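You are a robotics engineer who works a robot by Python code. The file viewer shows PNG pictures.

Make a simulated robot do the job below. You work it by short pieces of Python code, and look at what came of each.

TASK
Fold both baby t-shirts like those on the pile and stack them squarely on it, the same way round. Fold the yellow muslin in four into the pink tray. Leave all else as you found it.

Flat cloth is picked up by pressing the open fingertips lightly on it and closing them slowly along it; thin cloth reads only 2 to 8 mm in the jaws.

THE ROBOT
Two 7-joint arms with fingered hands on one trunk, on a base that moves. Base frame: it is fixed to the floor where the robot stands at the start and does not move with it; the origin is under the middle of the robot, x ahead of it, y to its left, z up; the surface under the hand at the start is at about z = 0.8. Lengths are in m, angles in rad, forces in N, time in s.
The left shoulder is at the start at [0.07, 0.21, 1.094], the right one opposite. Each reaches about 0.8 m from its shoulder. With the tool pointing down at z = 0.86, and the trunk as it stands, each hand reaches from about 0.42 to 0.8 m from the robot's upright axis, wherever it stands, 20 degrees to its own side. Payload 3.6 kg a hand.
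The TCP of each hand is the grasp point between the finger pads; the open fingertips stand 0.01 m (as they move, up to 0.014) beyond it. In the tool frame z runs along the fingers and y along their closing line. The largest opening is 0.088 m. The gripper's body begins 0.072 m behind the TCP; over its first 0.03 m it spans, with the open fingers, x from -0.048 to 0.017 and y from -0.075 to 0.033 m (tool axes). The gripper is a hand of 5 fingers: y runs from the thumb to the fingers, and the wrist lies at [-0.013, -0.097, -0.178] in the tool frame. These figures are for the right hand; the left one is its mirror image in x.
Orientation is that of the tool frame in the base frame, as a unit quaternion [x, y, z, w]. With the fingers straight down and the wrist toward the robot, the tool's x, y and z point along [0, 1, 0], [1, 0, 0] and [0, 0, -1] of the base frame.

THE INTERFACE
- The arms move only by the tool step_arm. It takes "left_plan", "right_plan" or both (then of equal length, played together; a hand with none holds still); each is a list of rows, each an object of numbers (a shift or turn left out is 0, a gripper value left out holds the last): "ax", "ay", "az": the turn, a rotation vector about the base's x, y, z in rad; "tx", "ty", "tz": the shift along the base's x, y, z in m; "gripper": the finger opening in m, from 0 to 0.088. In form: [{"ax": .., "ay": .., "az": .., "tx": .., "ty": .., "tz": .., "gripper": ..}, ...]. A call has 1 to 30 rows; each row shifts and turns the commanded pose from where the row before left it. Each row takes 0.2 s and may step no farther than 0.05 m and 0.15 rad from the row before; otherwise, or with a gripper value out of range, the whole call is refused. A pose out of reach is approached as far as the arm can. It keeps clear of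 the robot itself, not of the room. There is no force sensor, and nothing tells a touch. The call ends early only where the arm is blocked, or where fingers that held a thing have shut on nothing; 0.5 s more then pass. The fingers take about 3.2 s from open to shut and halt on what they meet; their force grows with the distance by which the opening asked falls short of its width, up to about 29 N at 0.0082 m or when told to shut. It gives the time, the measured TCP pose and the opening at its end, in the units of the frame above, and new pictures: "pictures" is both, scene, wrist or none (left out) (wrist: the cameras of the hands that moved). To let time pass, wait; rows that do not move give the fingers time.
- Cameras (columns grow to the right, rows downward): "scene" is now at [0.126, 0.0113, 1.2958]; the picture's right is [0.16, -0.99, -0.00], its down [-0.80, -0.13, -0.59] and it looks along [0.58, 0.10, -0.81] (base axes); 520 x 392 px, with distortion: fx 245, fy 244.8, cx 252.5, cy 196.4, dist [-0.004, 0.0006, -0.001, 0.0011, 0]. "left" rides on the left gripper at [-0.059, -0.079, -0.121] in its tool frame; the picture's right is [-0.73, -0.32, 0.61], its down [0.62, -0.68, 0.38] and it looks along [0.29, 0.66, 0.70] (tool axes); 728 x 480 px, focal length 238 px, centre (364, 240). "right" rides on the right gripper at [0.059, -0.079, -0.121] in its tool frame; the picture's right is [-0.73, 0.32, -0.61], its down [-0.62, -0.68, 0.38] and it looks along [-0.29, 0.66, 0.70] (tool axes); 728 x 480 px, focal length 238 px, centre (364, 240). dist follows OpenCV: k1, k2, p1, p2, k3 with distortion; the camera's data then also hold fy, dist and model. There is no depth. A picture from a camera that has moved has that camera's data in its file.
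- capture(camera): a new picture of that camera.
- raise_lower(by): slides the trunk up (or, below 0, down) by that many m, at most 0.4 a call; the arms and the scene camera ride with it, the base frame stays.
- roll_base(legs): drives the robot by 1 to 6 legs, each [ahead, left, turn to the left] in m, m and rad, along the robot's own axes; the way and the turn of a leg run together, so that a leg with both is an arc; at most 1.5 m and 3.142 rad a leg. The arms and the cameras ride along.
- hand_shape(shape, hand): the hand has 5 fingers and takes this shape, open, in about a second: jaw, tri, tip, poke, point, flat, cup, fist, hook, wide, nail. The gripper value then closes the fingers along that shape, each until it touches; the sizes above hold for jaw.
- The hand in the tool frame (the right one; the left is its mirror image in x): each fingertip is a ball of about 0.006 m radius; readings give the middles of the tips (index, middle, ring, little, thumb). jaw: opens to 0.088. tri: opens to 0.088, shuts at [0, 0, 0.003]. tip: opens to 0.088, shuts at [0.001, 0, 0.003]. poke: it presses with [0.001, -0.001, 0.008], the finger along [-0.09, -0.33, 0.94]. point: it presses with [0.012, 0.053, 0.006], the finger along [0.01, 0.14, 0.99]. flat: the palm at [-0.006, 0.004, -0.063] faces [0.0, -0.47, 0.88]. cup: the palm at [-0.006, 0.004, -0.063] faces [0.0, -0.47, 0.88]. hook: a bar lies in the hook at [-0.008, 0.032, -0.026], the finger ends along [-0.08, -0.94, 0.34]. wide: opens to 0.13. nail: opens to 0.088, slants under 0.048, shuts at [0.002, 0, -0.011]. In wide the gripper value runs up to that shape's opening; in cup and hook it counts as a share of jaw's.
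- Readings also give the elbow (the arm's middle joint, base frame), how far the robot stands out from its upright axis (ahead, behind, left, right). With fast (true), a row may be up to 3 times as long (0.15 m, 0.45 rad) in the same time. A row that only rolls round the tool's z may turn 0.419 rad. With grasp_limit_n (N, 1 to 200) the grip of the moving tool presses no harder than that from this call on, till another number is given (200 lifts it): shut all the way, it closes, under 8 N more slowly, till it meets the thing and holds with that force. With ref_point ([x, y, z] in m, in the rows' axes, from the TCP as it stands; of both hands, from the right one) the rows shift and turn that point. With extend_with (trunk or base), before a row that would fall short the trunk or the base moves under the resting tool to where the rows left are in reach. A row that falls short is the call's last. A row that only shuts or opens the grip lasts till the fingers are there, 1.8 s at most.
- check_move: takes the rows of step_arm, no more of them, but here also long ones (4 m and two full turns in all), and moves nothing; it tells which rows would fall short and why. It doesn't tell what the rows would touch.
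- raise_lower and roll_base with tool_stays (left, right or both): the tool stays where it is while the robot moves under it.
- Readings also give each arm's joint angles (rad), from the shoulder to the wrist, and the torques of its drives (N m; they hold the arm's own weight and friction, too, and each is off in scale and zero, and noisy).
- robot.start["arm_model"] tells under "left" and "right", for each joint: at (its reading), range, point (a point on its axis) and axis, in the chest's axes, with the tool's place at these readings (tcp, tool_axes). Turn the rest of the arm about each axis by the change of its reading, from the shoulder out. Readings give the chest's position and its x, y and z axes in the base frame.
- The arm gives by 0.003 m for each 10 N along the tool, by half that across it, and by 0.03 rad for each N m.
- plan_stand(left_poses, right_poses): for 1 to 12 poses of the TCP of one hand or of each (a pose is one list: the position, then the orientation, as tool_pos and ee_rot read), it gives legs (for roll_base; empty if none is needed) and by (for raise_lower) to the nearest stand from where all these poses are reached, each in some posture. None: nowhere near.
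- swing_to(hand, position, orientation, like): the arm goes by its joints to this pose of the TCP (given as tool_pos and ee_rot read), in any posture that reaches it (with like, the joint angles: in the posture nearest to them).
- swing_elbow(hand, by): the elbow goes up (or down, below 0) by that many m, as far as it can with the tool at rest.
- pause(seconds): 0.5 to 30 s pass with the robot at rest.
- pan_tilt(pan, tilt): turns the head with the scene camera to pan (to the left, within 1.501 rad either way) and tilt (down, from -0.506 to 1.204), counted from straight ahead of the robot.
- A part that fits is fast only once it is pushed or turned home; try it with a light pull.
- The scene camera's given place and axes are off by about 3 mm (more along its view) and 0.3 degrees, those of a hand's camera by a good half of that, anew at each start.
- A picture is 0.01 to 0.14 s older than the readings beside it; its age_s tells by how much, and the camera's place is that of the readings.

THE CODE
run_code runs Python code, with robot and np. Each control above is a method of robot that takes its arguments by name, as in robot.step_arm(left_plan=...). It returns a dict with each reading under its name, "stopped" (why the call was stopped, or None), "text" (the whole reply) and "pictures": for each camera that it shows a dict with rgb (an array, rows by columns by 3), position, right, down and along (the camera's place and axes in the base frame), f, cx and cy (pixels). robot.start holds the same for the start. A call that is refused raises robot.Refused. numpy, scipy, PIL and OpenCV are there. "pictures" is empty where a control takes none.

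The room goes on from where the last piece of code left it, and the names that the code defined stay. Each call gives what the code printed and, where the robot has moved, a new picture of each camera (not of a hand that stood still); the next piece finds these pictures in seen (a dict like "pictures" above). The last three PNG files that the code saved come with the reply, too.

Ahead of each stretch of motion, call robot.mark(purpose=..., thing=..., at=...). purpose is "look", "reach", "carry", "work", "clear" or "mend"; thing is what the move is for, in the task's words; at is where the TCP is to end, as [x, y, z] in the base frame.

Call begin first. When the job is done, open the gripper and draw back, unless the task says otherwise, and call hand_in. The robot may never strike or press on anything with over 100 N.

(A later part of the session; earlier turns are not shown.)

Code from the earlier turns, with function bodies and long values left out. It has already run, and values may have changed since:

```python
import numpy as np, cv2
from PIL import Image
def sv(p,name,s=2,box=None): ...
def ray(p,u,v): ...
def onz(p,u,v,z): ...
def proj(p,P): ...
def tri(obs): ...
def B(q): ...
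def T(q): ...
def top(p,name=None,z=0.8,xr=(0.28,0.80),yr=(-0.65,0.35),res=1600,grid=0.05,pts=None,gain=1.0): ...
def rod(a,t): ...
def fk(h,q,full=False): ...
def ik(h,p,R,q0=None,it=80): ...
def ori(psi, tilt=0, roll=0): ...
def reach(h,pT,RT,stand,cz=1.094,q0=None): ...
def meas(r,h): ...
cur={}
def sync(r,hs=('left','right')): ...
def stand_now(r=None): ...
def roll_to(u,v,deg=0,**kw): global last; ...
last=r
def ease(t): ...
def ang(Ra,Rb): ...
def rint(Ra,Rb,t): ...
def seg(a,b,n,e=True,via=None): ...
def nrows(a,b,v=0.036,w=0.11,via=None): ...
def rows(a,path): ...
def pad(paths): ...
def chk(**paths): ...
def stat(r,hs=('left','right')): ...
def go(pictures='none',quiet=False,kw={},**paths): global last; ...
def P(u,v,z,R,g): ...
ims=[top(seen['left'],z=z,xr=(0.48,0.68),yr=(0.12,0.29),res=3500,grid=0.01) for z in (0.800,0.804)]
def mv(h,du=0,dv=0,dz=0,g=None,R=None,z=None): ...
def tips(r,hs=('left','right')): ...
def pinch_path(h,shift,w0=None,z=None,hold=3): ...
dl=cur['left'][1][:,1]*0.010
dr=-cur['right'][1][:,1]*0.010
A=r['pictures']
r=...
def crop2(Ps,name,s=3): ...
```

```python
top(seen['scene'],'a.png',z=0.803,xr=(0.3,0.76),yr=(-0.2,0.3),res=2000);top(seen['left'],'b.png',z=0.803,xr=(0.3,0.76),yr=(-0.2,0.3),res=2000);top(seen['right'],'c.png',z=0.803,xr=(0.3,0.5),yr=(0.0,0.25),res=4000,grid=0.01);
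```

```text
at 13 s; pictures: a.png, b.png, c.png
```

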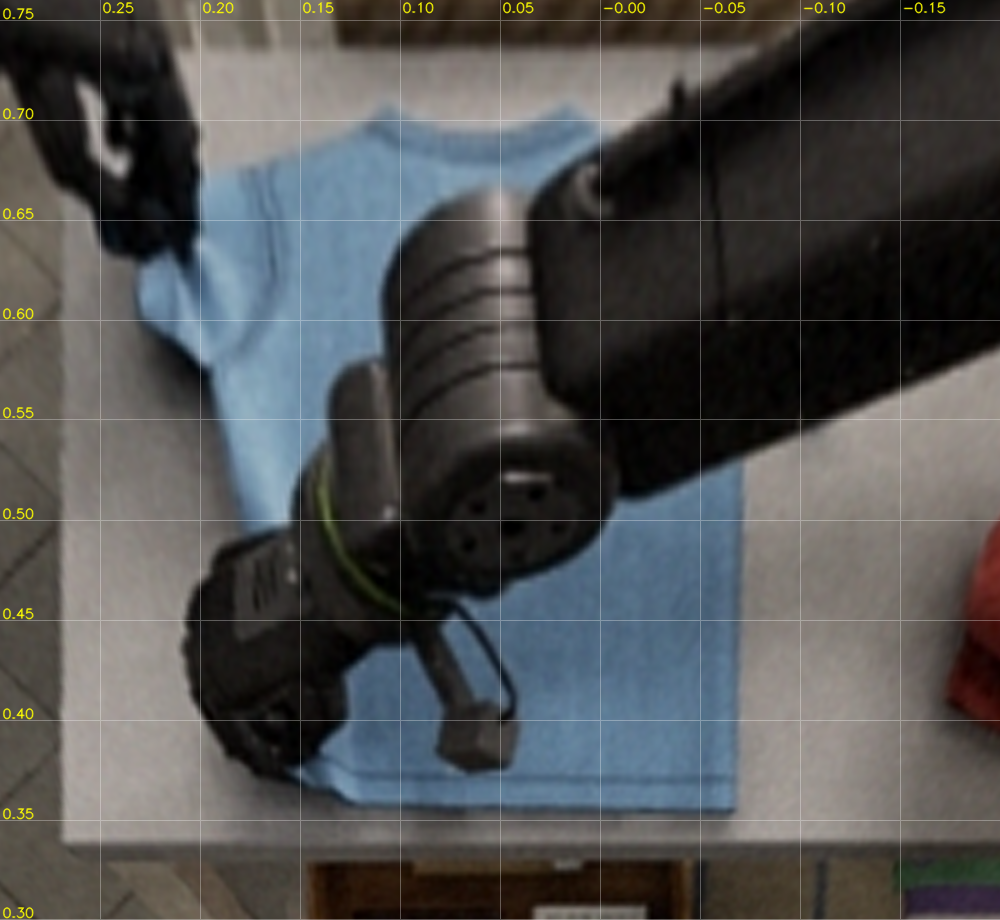

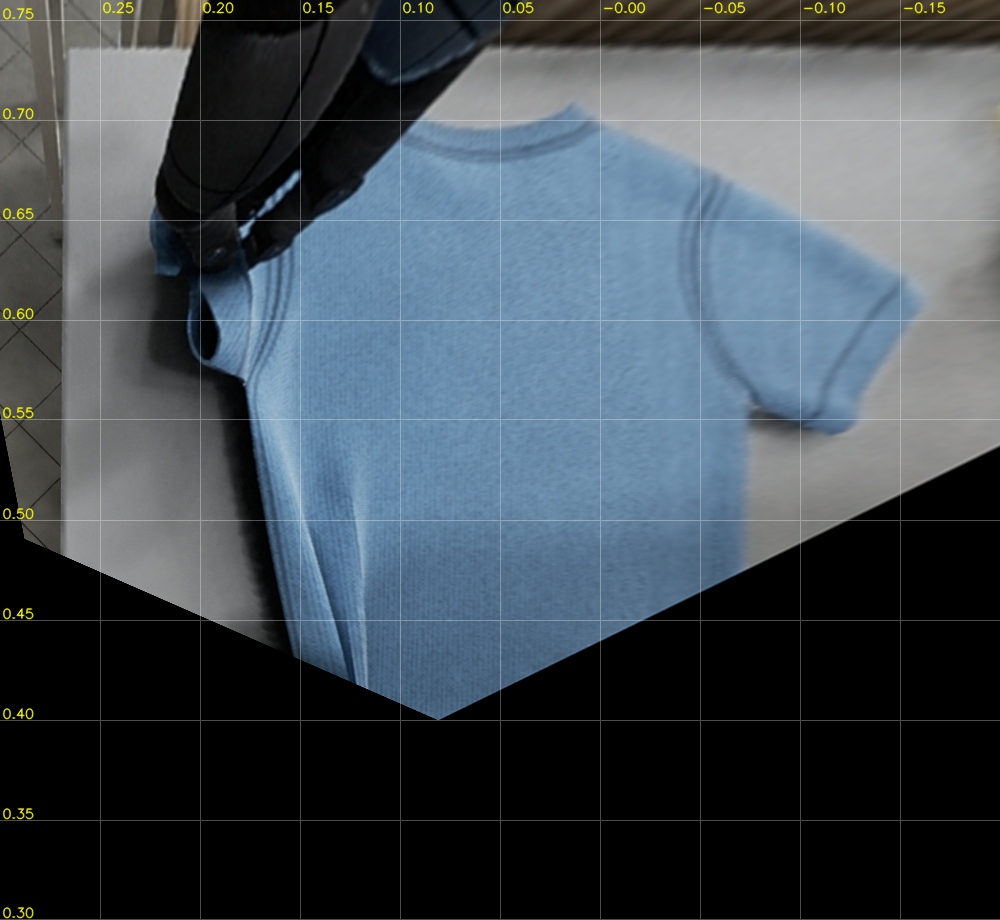

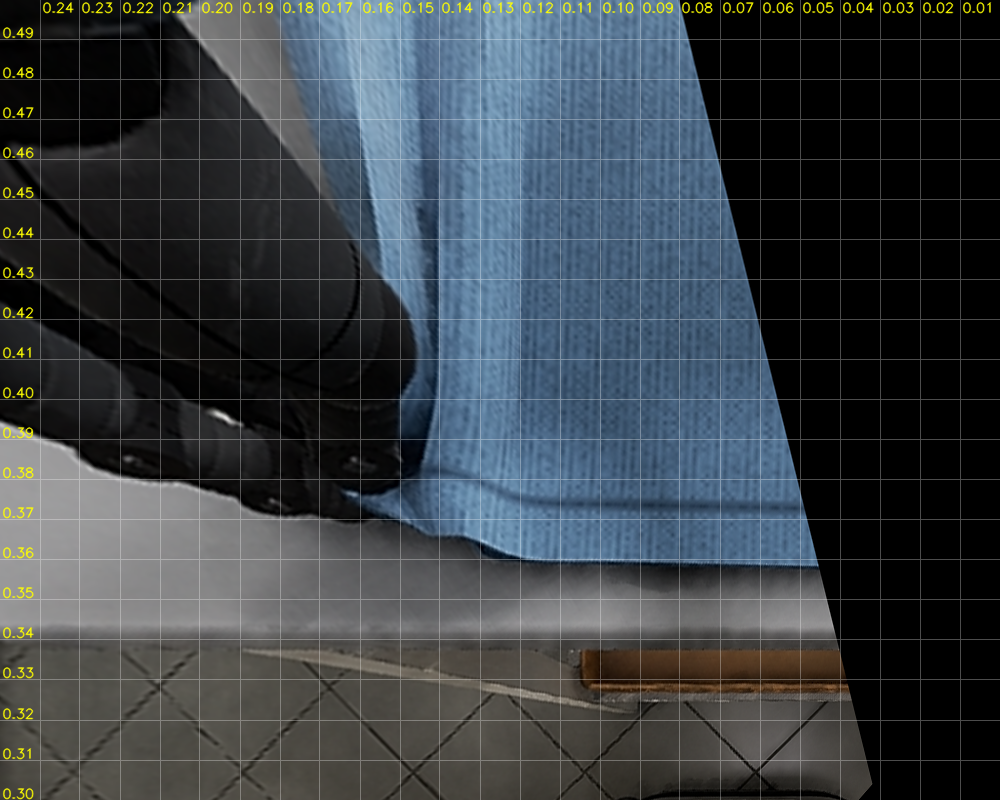

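```python
def arc(a,b,apex,n,t0=0.0):
    # half ellipse from a to b, top at z=apex
    out=[]
    for i in range(1,n+1):
        t=i/n; s=(1-np.cos(np.pi*(t0+(1-t0)*t)))/2; s0=(1-np.cos(np.pi*t0))/2; s=(s-s0)/(1-s0)
        p=a[0]+(b[0]-a[0])*s
        zb=a[0][2]+(b[0][2]-a[0][2])*t
        p[2]=zb+(apex-(a[0][2]+b[0][2])/2)*np.sin(np.pi*t)
        out.append((p,rint(a[1],b[1],t),b[2]))
    return out
Le=P(0.604,0.050,0.824,ori(-95,-15),0); Re=P(0.376,0.112,0.820,ori(90,28),0)
pl=arc(cur['left'],Le,0.878,16,0.1); pr=arc(cur['right'],Re,0.836,16,0.1)
chk(left=pl,right=pr)
r=go(left=pl,right=pr)
```

```text
every row is in reach
left fingertips at the last pose, as now bent (base frame): [[0.565, 0.193, 0.818], [0.578, 0.203, 0.822], [0.593, 0.206, 0.824], [0.605, 0.204, 0.834], [0.568, 0.201, 0.825]]
right fingertips at the last pose, as now bent (base frame): [[0.325, 0.212, 0.821], [0.341, 0.214, 0.821], [0.355, 0.212, 0.822], [0.369, 0.212, 0.832], [0.332, 0.206, 0.823]]
left p [0.603  0.0518 0.8244] err mm [-1.   1.8  0.4] ang 0.006 w 0.0007 tq [16.38, 0.36, 4.09, 0.02, 0.18, 0.03, -0.04]
right p [0.3743 0.1132 0.8211] err mm [-1.7  1.2  1.1] ang 0.003 w 0.0 tq [12.41, -0.88, 6.17, 2.88, 0.09, 0.62, 0.09]
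at 18 s; pictures: scene, right, left
```

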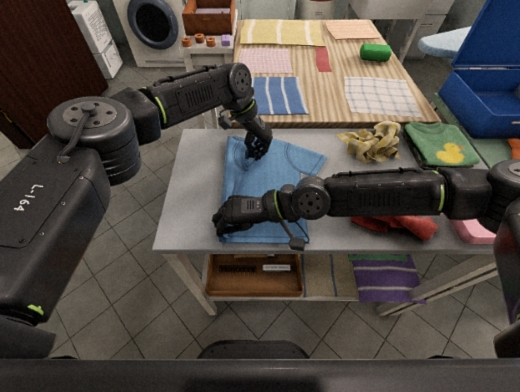

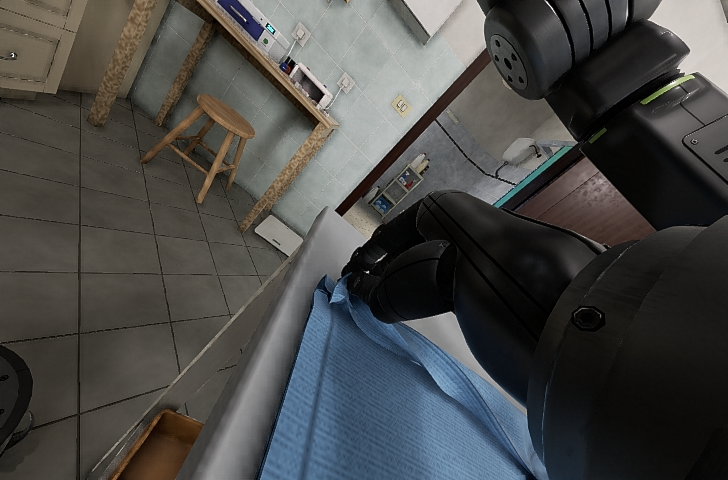

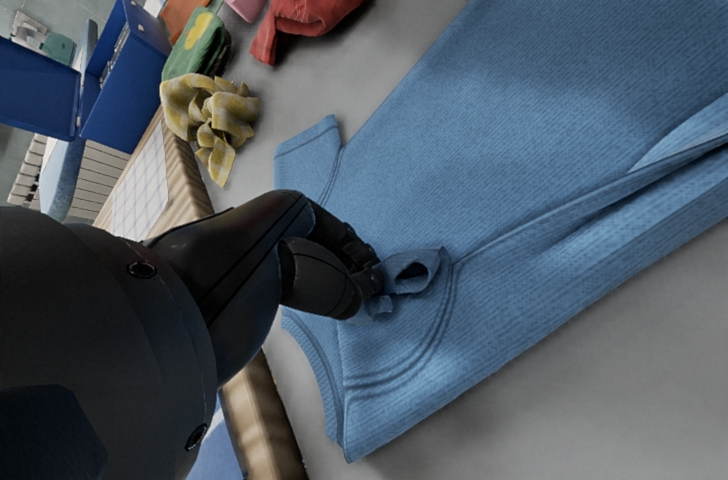

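```python
top(seen['scene'],'a.png',z=0.805,xr=(0.3,0.76),yr=(-0.2,0.3),res=2000);top(seen['left'],'b.png',z=0.805,xr=(0.3,0.76),yr=(-0.2,0.3),res=2000);sv(seen['right'],'c.png',4,(260,220,560,480))
```

```text
at 18 s; pictures: a.png, b.png, c.png
```

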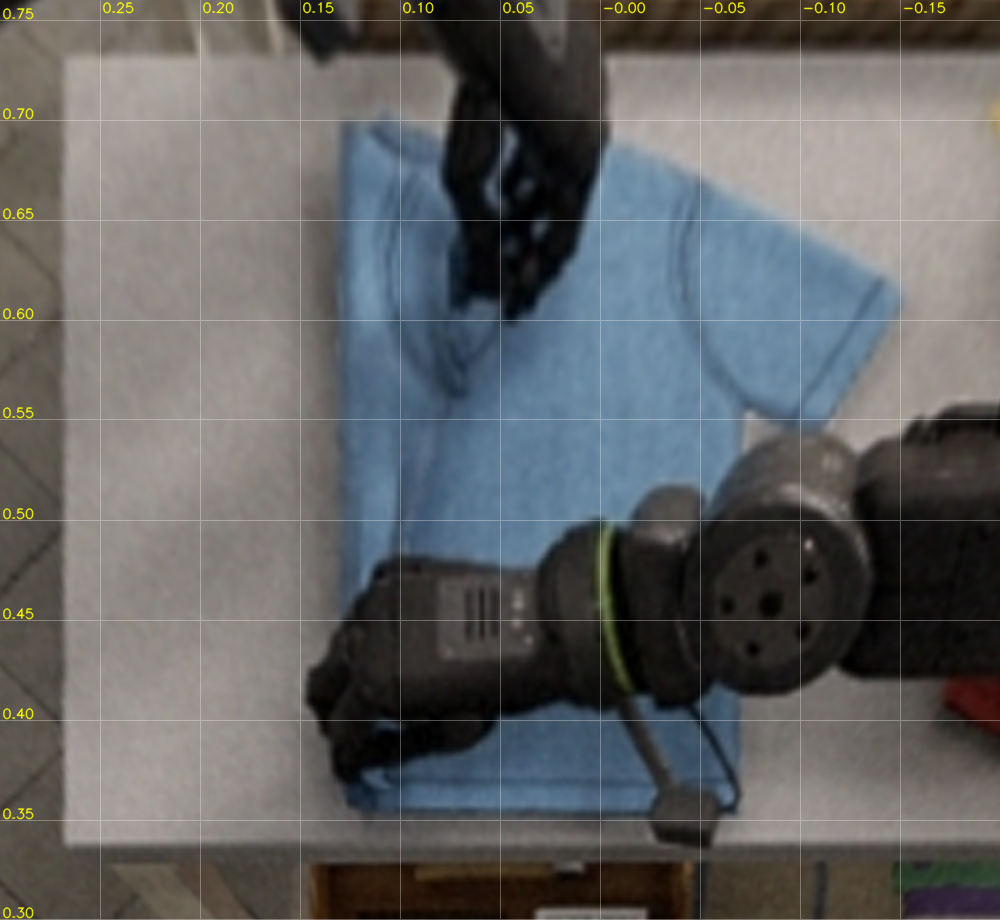

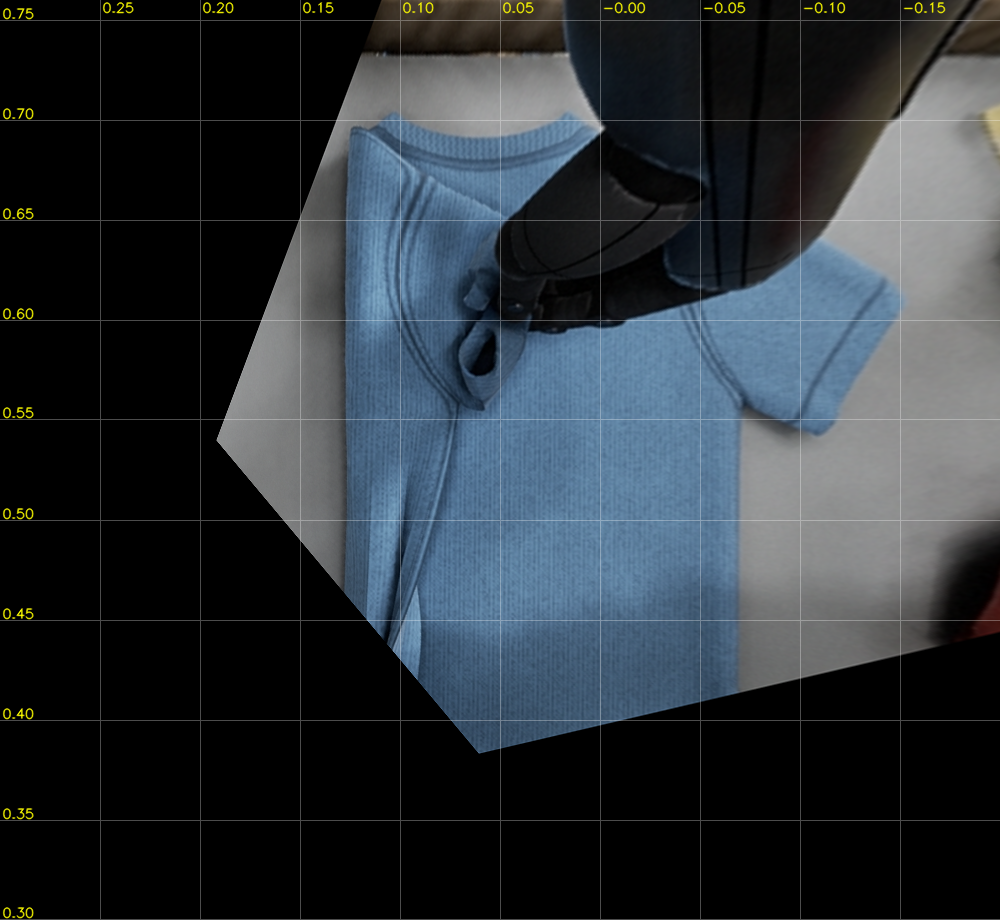

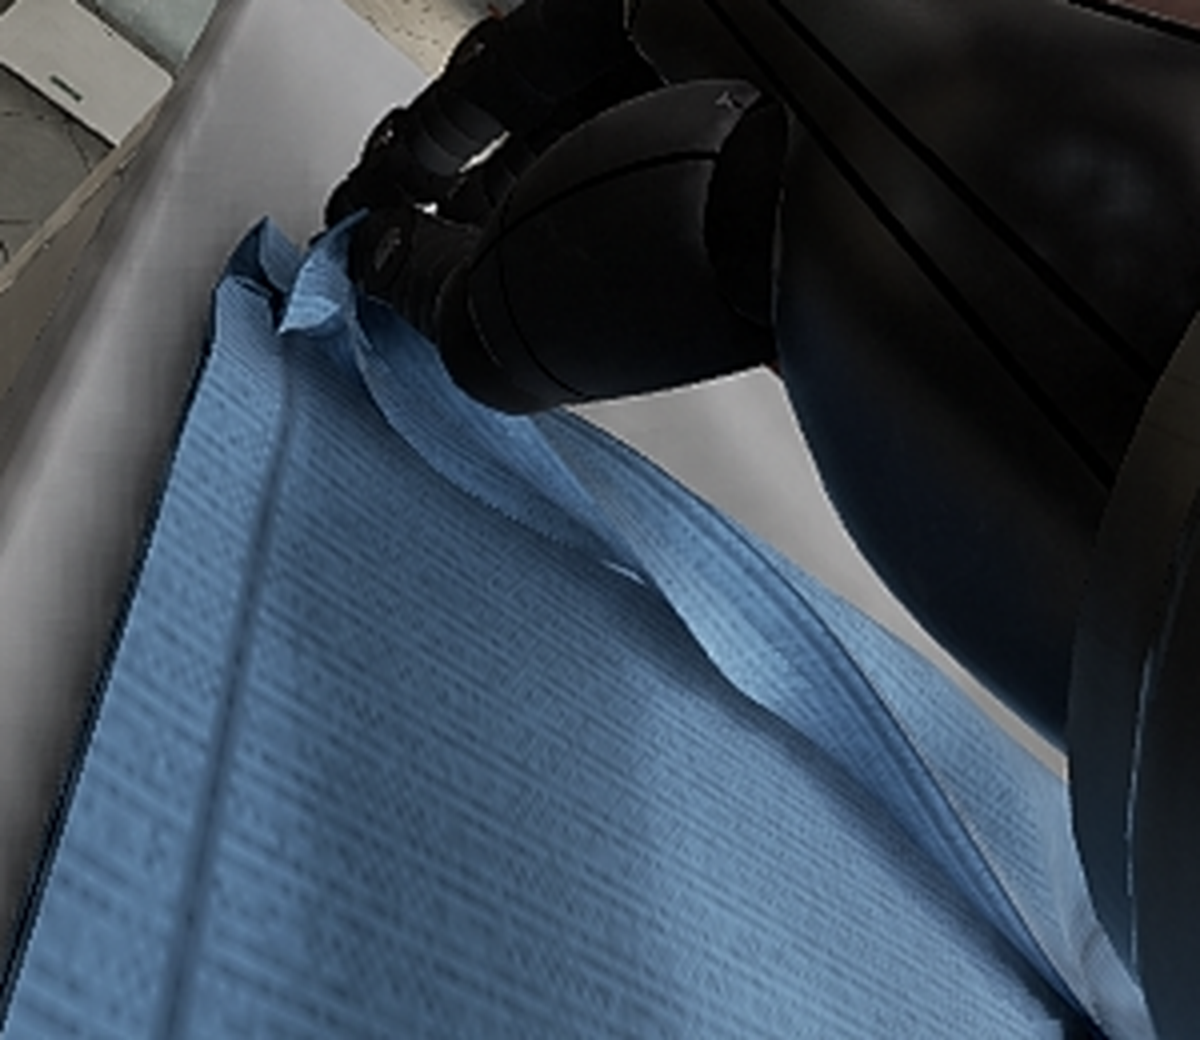

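```python
pl=seg(cur['left'],mv('left',0,0.012,-0.002),3); pr=seg(cur['right'],mv('right',0,0.010,0.001),3)
go(left=pl,right=pr,quiet=True)
robot.mark(purpose='clear',thing='blue t-shirt',at=B(cur['left'][0]+[0,0,0.004]).tolist())
r=go(left=seg(cur['left'],mv('left',0,-0.004,0.002,g=0.03),7),right=seg(cur['right'],mv('right',0,-0.002,0.005,g=0.03),7))
```

```text
left p [0.6028 0.0598 0.8245] err mm [-1.2  1.8  0.5] ang 0.006 w 0.0319 tq [16.86, 0.27, 4.4, -0.24, 0.26, 0.02, 0.02]
right p [0.3748 0.1217 0.8272] err mm [-1.2  1.7  1.2] ang 0.003 w 0.0299 tq [11.84, -0.89, 6.82, 2.2, 0.18, 0.56, 0.0]
at 22 s; pictures: scene, right, left
```

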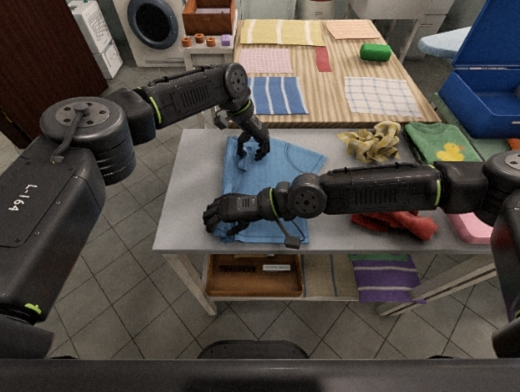

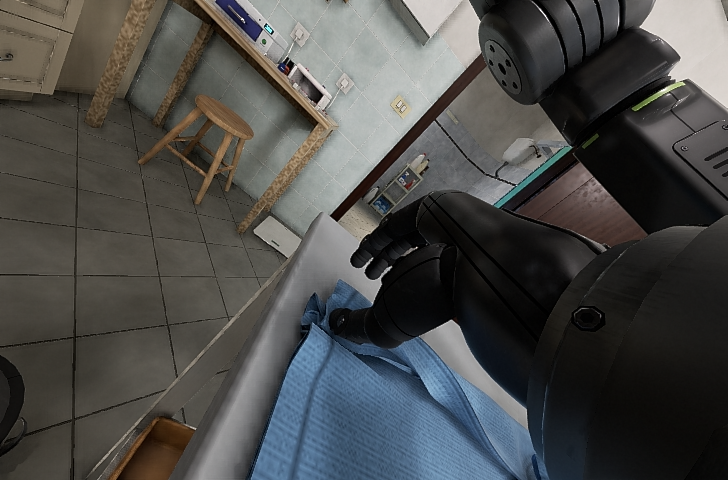

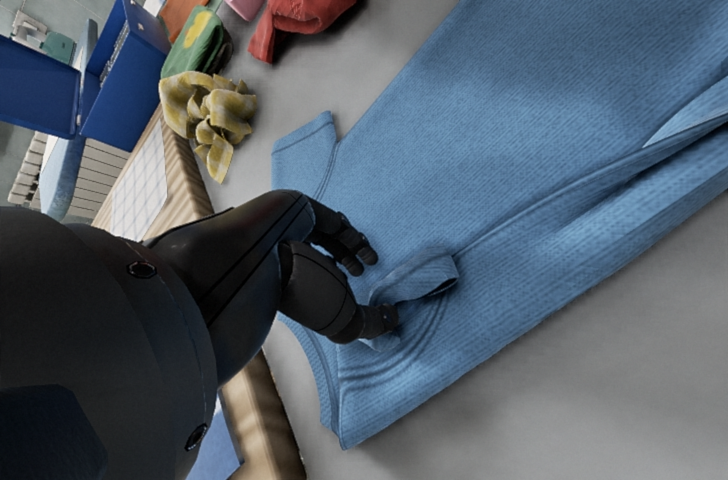

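```python
sv(seen['left'],'a.png',6,(300,200,520,400));top(seen['left'],'b.png',z=0.808,xr=(0.38,0.72),yr=(-0.02,0.18),res=3500,grid=0.02);sv(seen['right'],'c.png',5,(260,240,560,480))
```

```text
at 22 s; pictures: a.png, b.png, c.png
```

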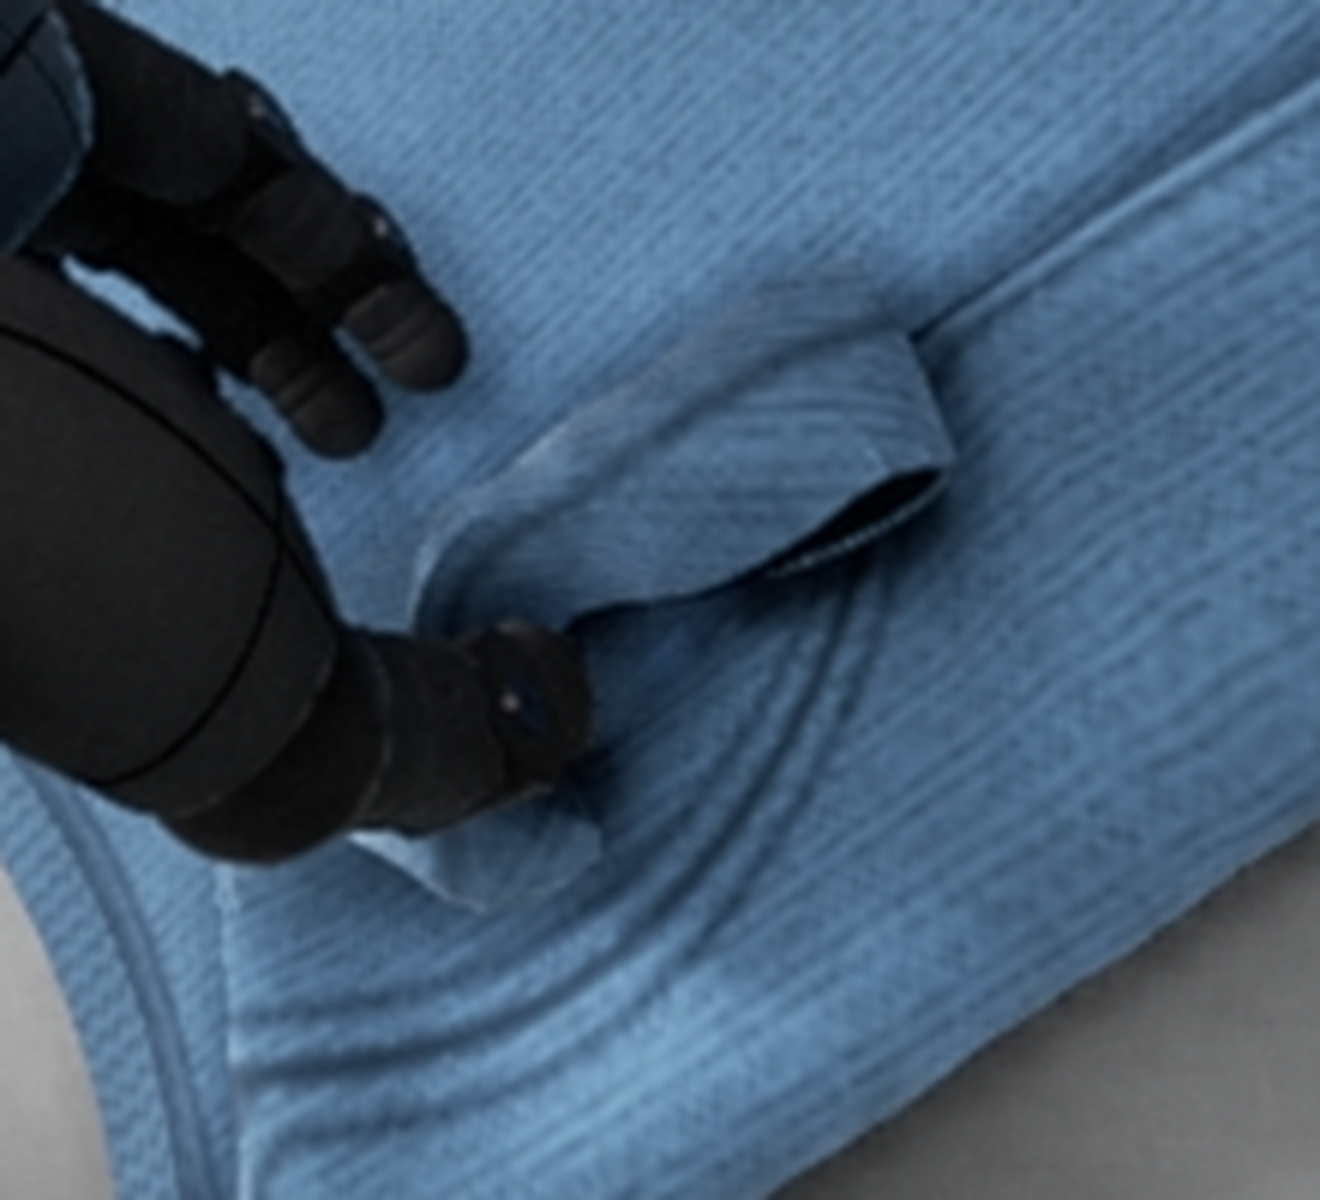

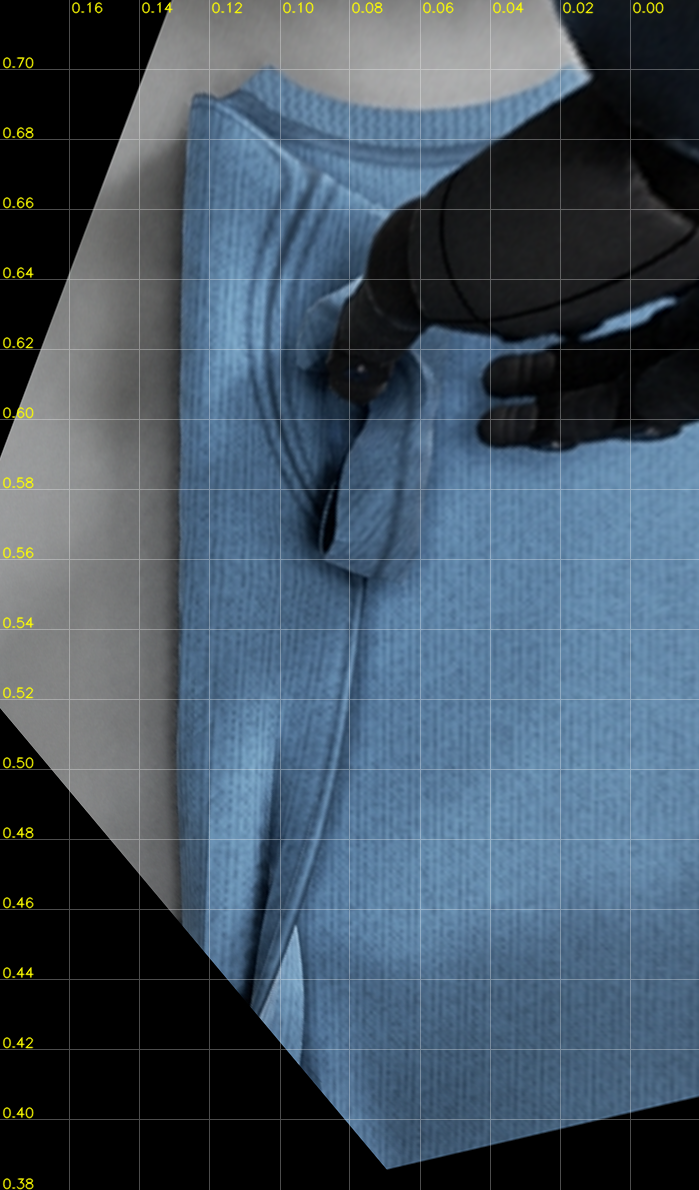

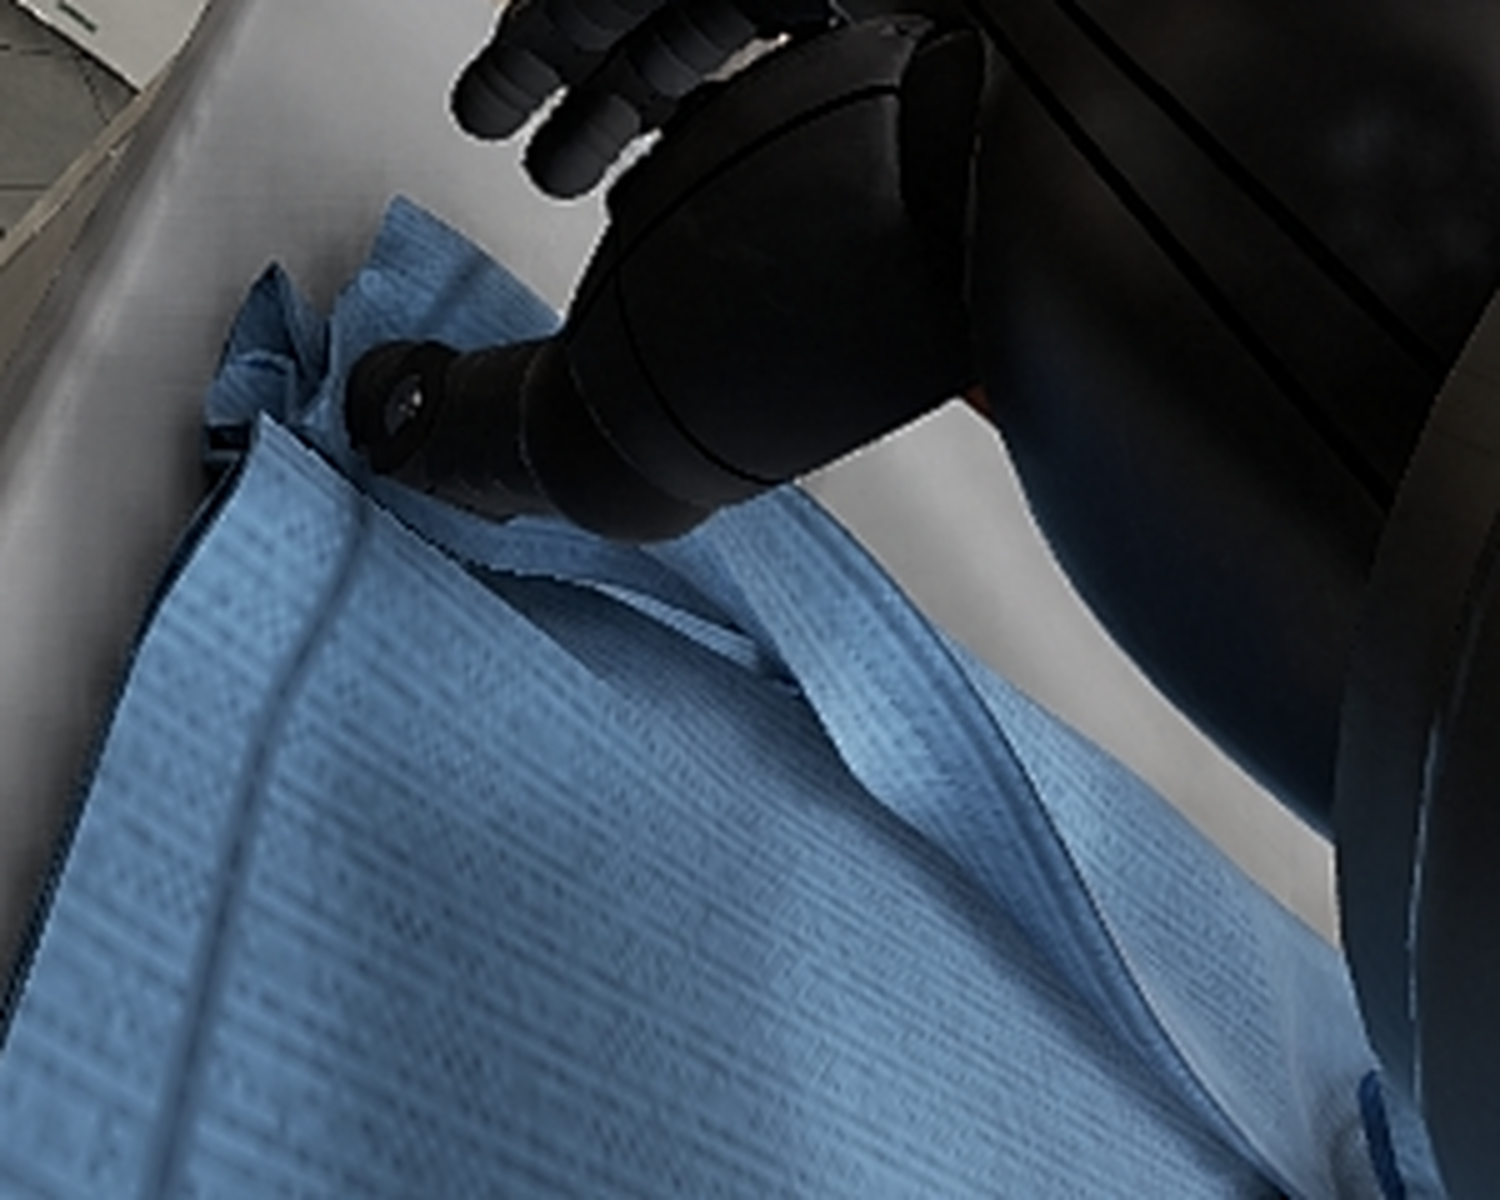

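```python
sv(seen['scene'],'a.png',10,(195,185,285,255))
for z in (0.805,0.81,0.815,0.82,0.825):
    q=onz(seen['right'],339.6,279.4,z); print(z,T(q).round(4),proj(seen['scene'],q).round(1), T(onz(seen['right'],260+274/5,240+262/5,z)).round(4), T(onz(seen['right'],260+262/5,240+410/5,z)).round(4))
def tipsT(r,h):
    p,R=meas(r,h); return (p+np.array(r[h+'_fingertips'])@R.T).round(4)
print(tipsT(last,'right'),tipsT(last,'left'))
```

```text
0.805 [0.3769 0.1514 0.805 ] [208.1 232.9] [0.3596 0.1196 0.805 ] [0.3634 0.0964 0.805 ]
0.81 [0.3736 0.1427 0.81  ] [211.5 233.2] [0.3573 0.1127 0.81  ] [0.3608 0.0908 0.81  ]
0.815 [0.3703 0.1341 0.815 ] [215.  233.5] [0.355  0.1058 0.815 ] [0.3583 0.0852 0.815 ]
0.82 [0.367  0.1255 0.82  ] [218.6 233.8] [0.3526 0.099  0.82  ] [0.3557 0.0796 0.82  ]
0.825 [0.3637 0.1169 0.825 ] [222.3 234.2] [0.3503 0.0921 0.825 ] [0.3532 0.074  0.825 ]
[[0.3702 0.1414 0.8332]
 [0.3833 0.1416 0.834 ]
 [0.3978 0.1411 0.8364]
 [0.4109 0.1366 0.8466]
 [0.3752 0.1033 0.814 ]] [[0.5962 0.0402 0.8168]
 [0.61   0.0404 0.8161]
 [0.6234 0.0376 0.8176]
 [0.6373 0.032  0.8277]
 [0.6048 0.0814 0.8287]]
at 22 s; pictures: a.png
```

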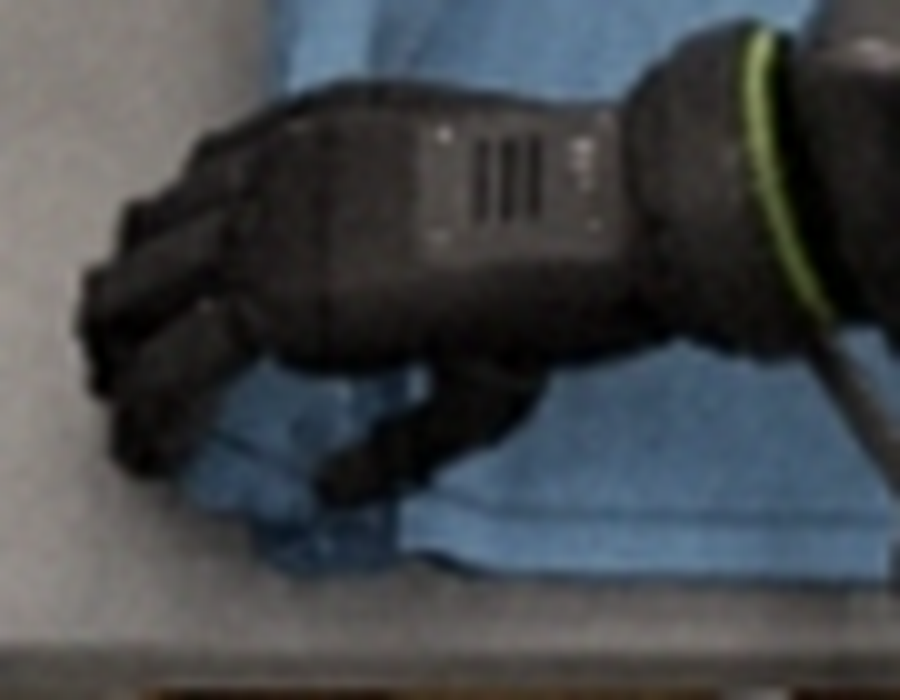

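```python
from scipy.interpolate import CubicSpline, PchipInterpolator
def spl(a,wps):
    # wps: list of (pose, nrows); smooth path through them
    ts=np.r_[0,np.cumsum([n for _,n in wps])]; Ps=[a]+[w for w,_ in wps]
    f=PchipInterpolator(ts,np.array([p[0] for p in Ps])); out=[]
    for i in range(1,ts[-1]+1):
        k=np.searchsorted(ts,i)-1; t=(i-ts[k])/(ts[k+1]-ts[k])
        out.append((f(i),rint(Ps[k][1],Ps[k+1][1],t),Ps[k+1][2]))
    return out
RL=ori(-95,-15)
pl=spl(cur['left'],[(P(0.598,0.066,0.848,RL,0.03),2),(P(0.587,0.116,0.847,RL,0.03),3),(P(0.586,0.119,0.8262,RL,0.03),3),(P(0.579,0.035,0.8255,RL,0.03),9),(P(0.577,0.022,0.85,RL,0.03),3)])
RR=ori(90,-18)
pr=spl(cur['right'],[(P(0.379,0.134,0.832,ori(90,5),0.03),4),(P(0.380,0.134,0.8155,RR,0.03),5)])
a=pr[-1]
ws=[0.025,0.02,0.015,0,0]
pr+=[(a[0]+np.array([0,-0.010*(i+1)/5,0.003*max(0,i-1)/3]),RR,w) for i,w in enumerate(ws)]
pr+=[pr[-1]]*3
chk(left=pl,right=pr)
robot.mark(purpose='mend',thing='blue t-shirt, turned-back cuff and hem corner',at=B(pr[-1][0]).tolist())
r=go(left=pl,right=pr); tips(r,['right'])
```

```text
every row is in reach
left fingertips at the last pose, as now bent (base frame): [[0.549, 0.149, 0.843], [0.563, 0.151, 0.843], [0.577, 0.153, 0.844], [0.591, 0.151, 0.855], [0.547, 0.191, 0.855]]
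right fingertips at the last pose, as now bent (base frame): [[0.325, 0.235, 0.81], [0.338, 0.239, 0.81], [0.351, 0.244, 0.812], [0.363, 0.252, 0.822], [0.34, 0.197, 0.823]]
left p [0.5759 0.0238 0.8504] err mm [-1.1  1.8  0.4] ang 0.006 w 0.0319 tq [16.51, 0.29, 4.87, -0.22, 0.21, 0.08, 0.05]
right p [0.3788 0.126  0.8195] err mm [-1.2  2.   1. ] ang 0.003 w 0.0015 tq [14.08, 0.39, 6.78, 0.34, 0.11, 0.21, 0.0]
  right [[0.006, 0.0038, 0.002], [-0.0074, 0.0109, 0.0056], [-0.0231, 0.0023, 0.0003], [-0.0357, 0.0034, -0.0099], [-0.0006, 0.0068, -0.0024]]
at 28 s; pictures: scene, right, left
```

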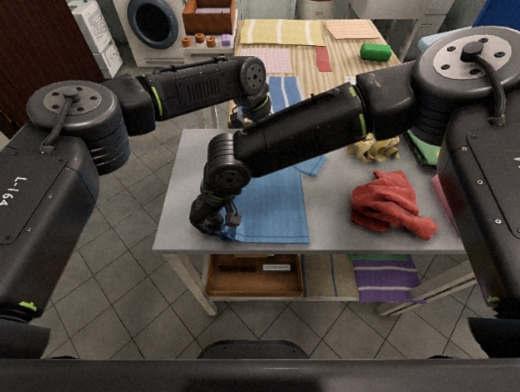

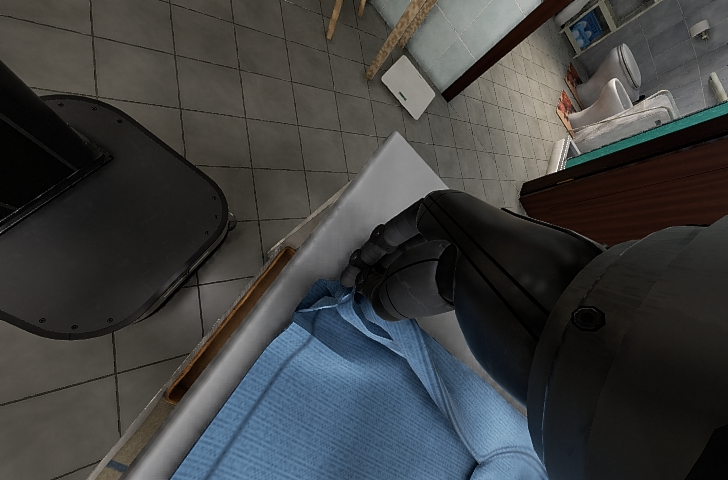

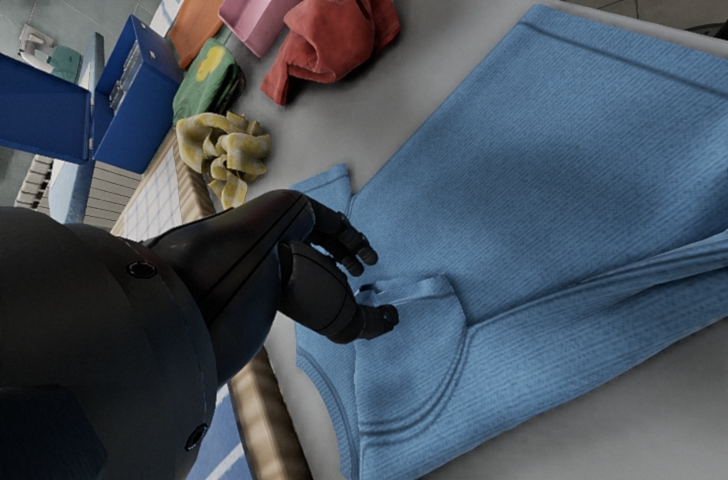

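```python
sv(seen['right'],'a.png',5,(260,240,560,480))
robot.mark(purpose='work',thing='blue t-shirt, lay the hem corner in',at=B([0.376,0.095,0.824]).tolist())
pr=spl(cur['right'],[(P(0.377,0.124,0.846,ori(90,-2),0),4),(P(0.376,0.108,0.841,ori(90,14),0),3),(P(0.376,0.092,0.824,ori(90,28),0),4)])
r=go(right=pr,pictures='wrist')
sv(r['pictures']['right'],'b.png',5,(260,240,560,480))
```

```text
right p [0.375  0.0929 0.8247] err mm [-1.   0.9  0.7] ang 0.005 w 0.0015 tq [11.94, -0.01, 6.39, 2.89, 0.13, 0.57, 0.11]
at 30 s; pictures: scene, right, a.png, b.png
```

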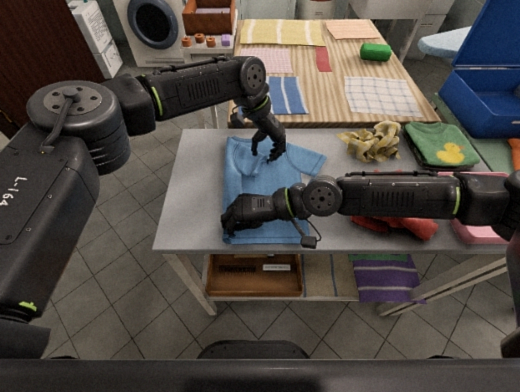

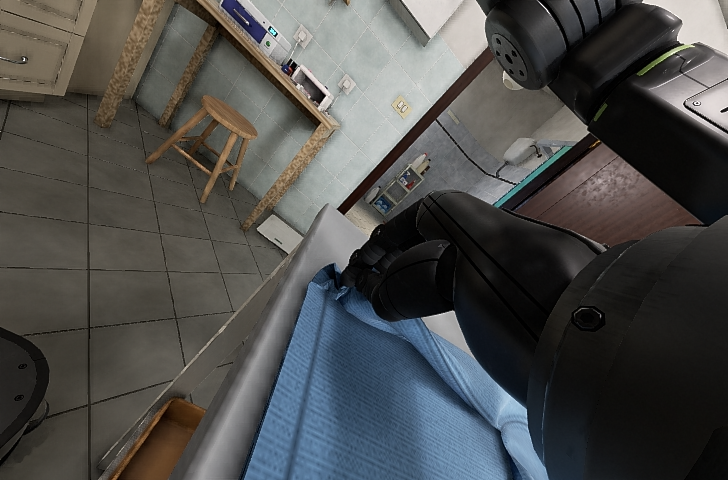

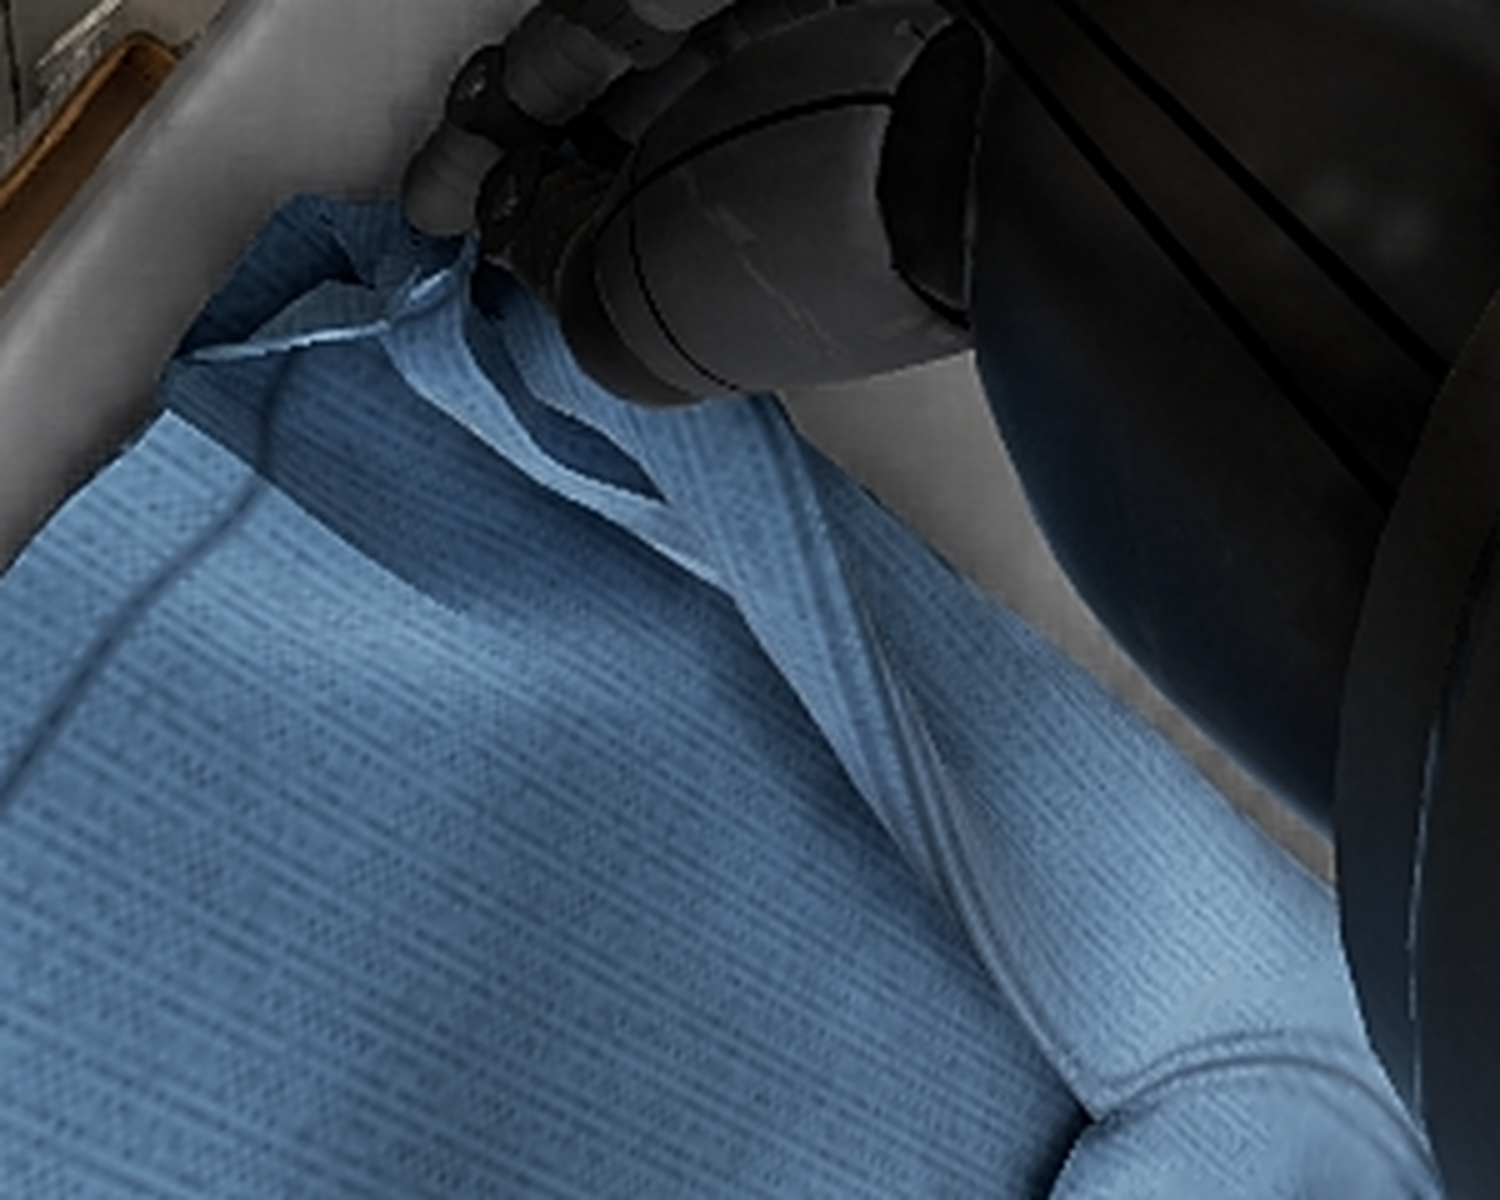

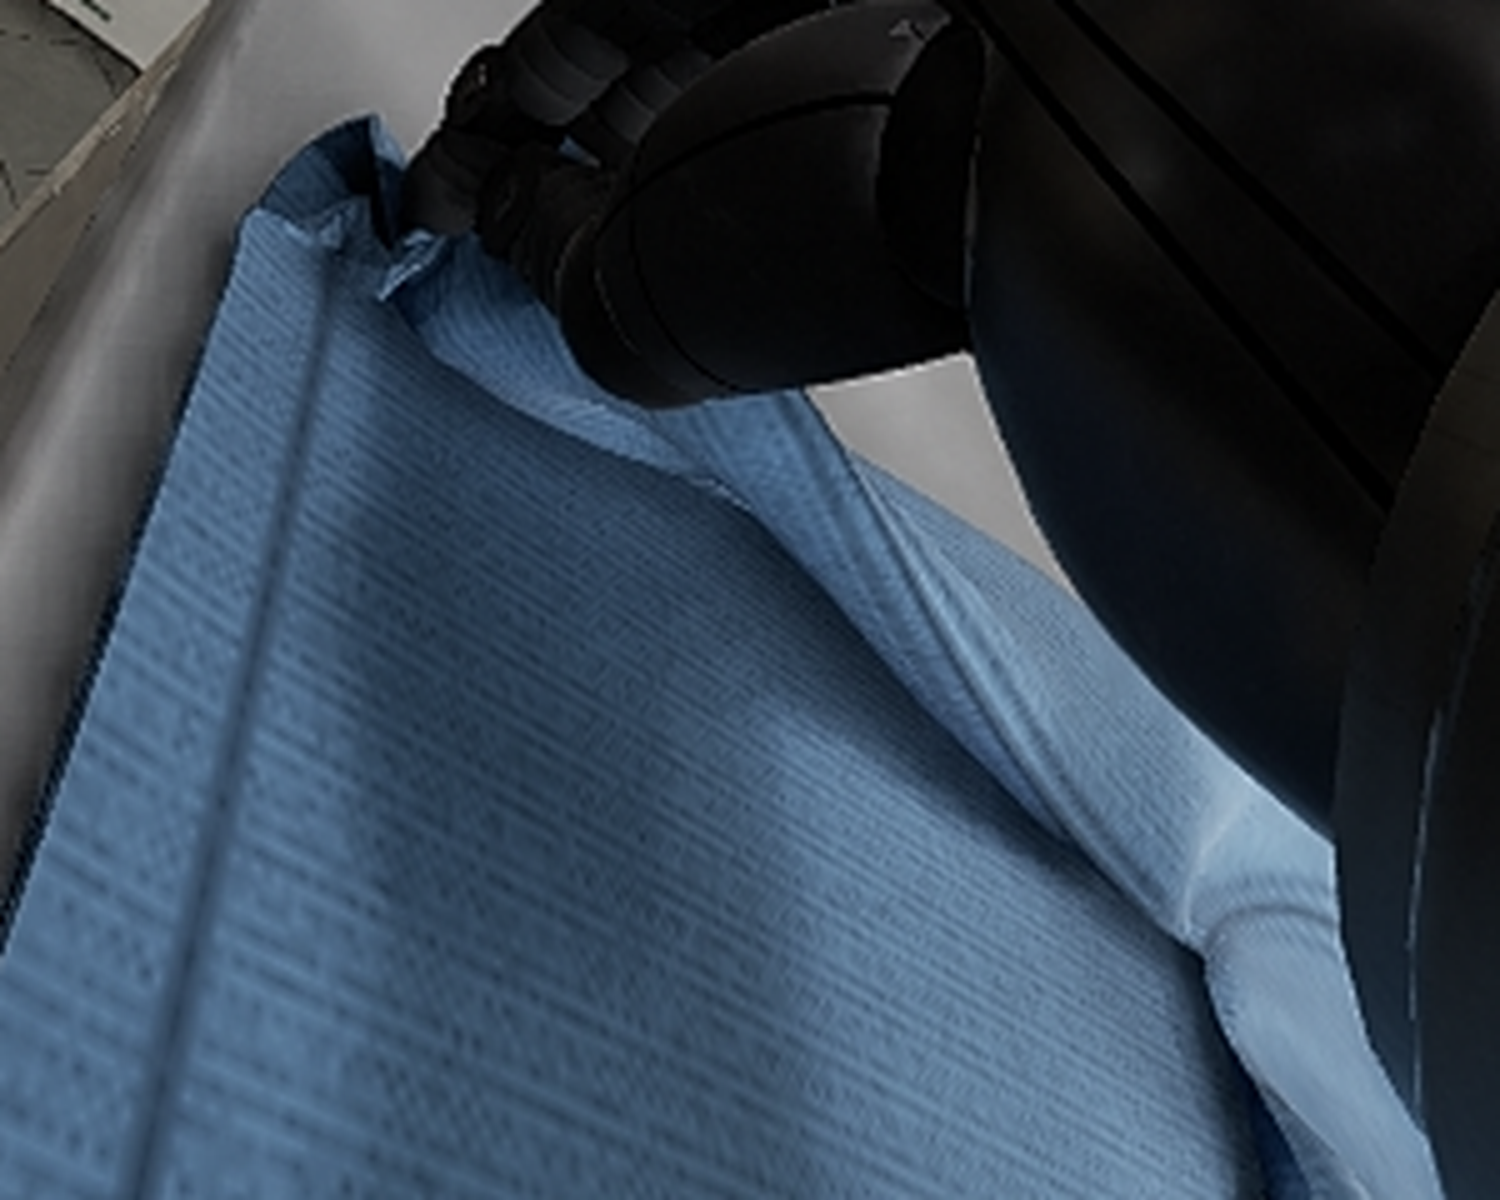

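```python
robot.mark(purpose='clear',thing='blue t-shirt',at=B([0.38,0.02,0.85]).tolist())
pr=spl(cur['right'],[(P(0.376,0.082,0.8255,ori(90,18),0.026),3),(P(0.378,0.066,0.824,ori(90,2),0.026),3),(P(0.38,0.03,0.825,ori(90,-8),0.026),4),(P(0.376,-0.045,0.87,ori(90,0),0.022),5)])
Lt=P(0.59,-0.115,0.83,ori(-100),0.022)
chk(right=pr,left=seg(cur['left'],Lt,15))
r=go(right=pr)
```

```text
left hand would fall short: row 11, 12, 13, 14, 15 (row 11: the arm is stretched; short by 0.01 m and 0.017 rad; no clear posture reaches the last pose from here; it does with the base 0.1 m ahead and 0.0 to the left; it does with the tool turned by [0.035, -0.524, 0.0] rad about the base axes; with extend_with the robot looks for a place from which the rows are in reach)
left fingertips at the last pose, as now bent (base frame): [[0.595, 0.019, 0.828], [0.609, 0.02, 0.828], [0.623, 0.021, 0.83], [0.636, 0.02, 0.841], [0.597, 0.062, 0.829]]
right fingertips at the last pose, as now bent (base frame): [[0.367, 0.056, 0.869], [0.378, 0.066, 0.866], [0.395, 0.062, 0.871], [0.407, 0.067, 0.881], [0.373, 0.061, 0.874]]
right p [ 0.3747 -0.0436  0.8708] err mm [-1.3  1.4  0.8] ang 0.005 w 0.0222 tq [10.66, -2.85, 6.25, 0.62, 0.18, 0.45, 0.05]
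at 35 s; pictures: scene, right
```

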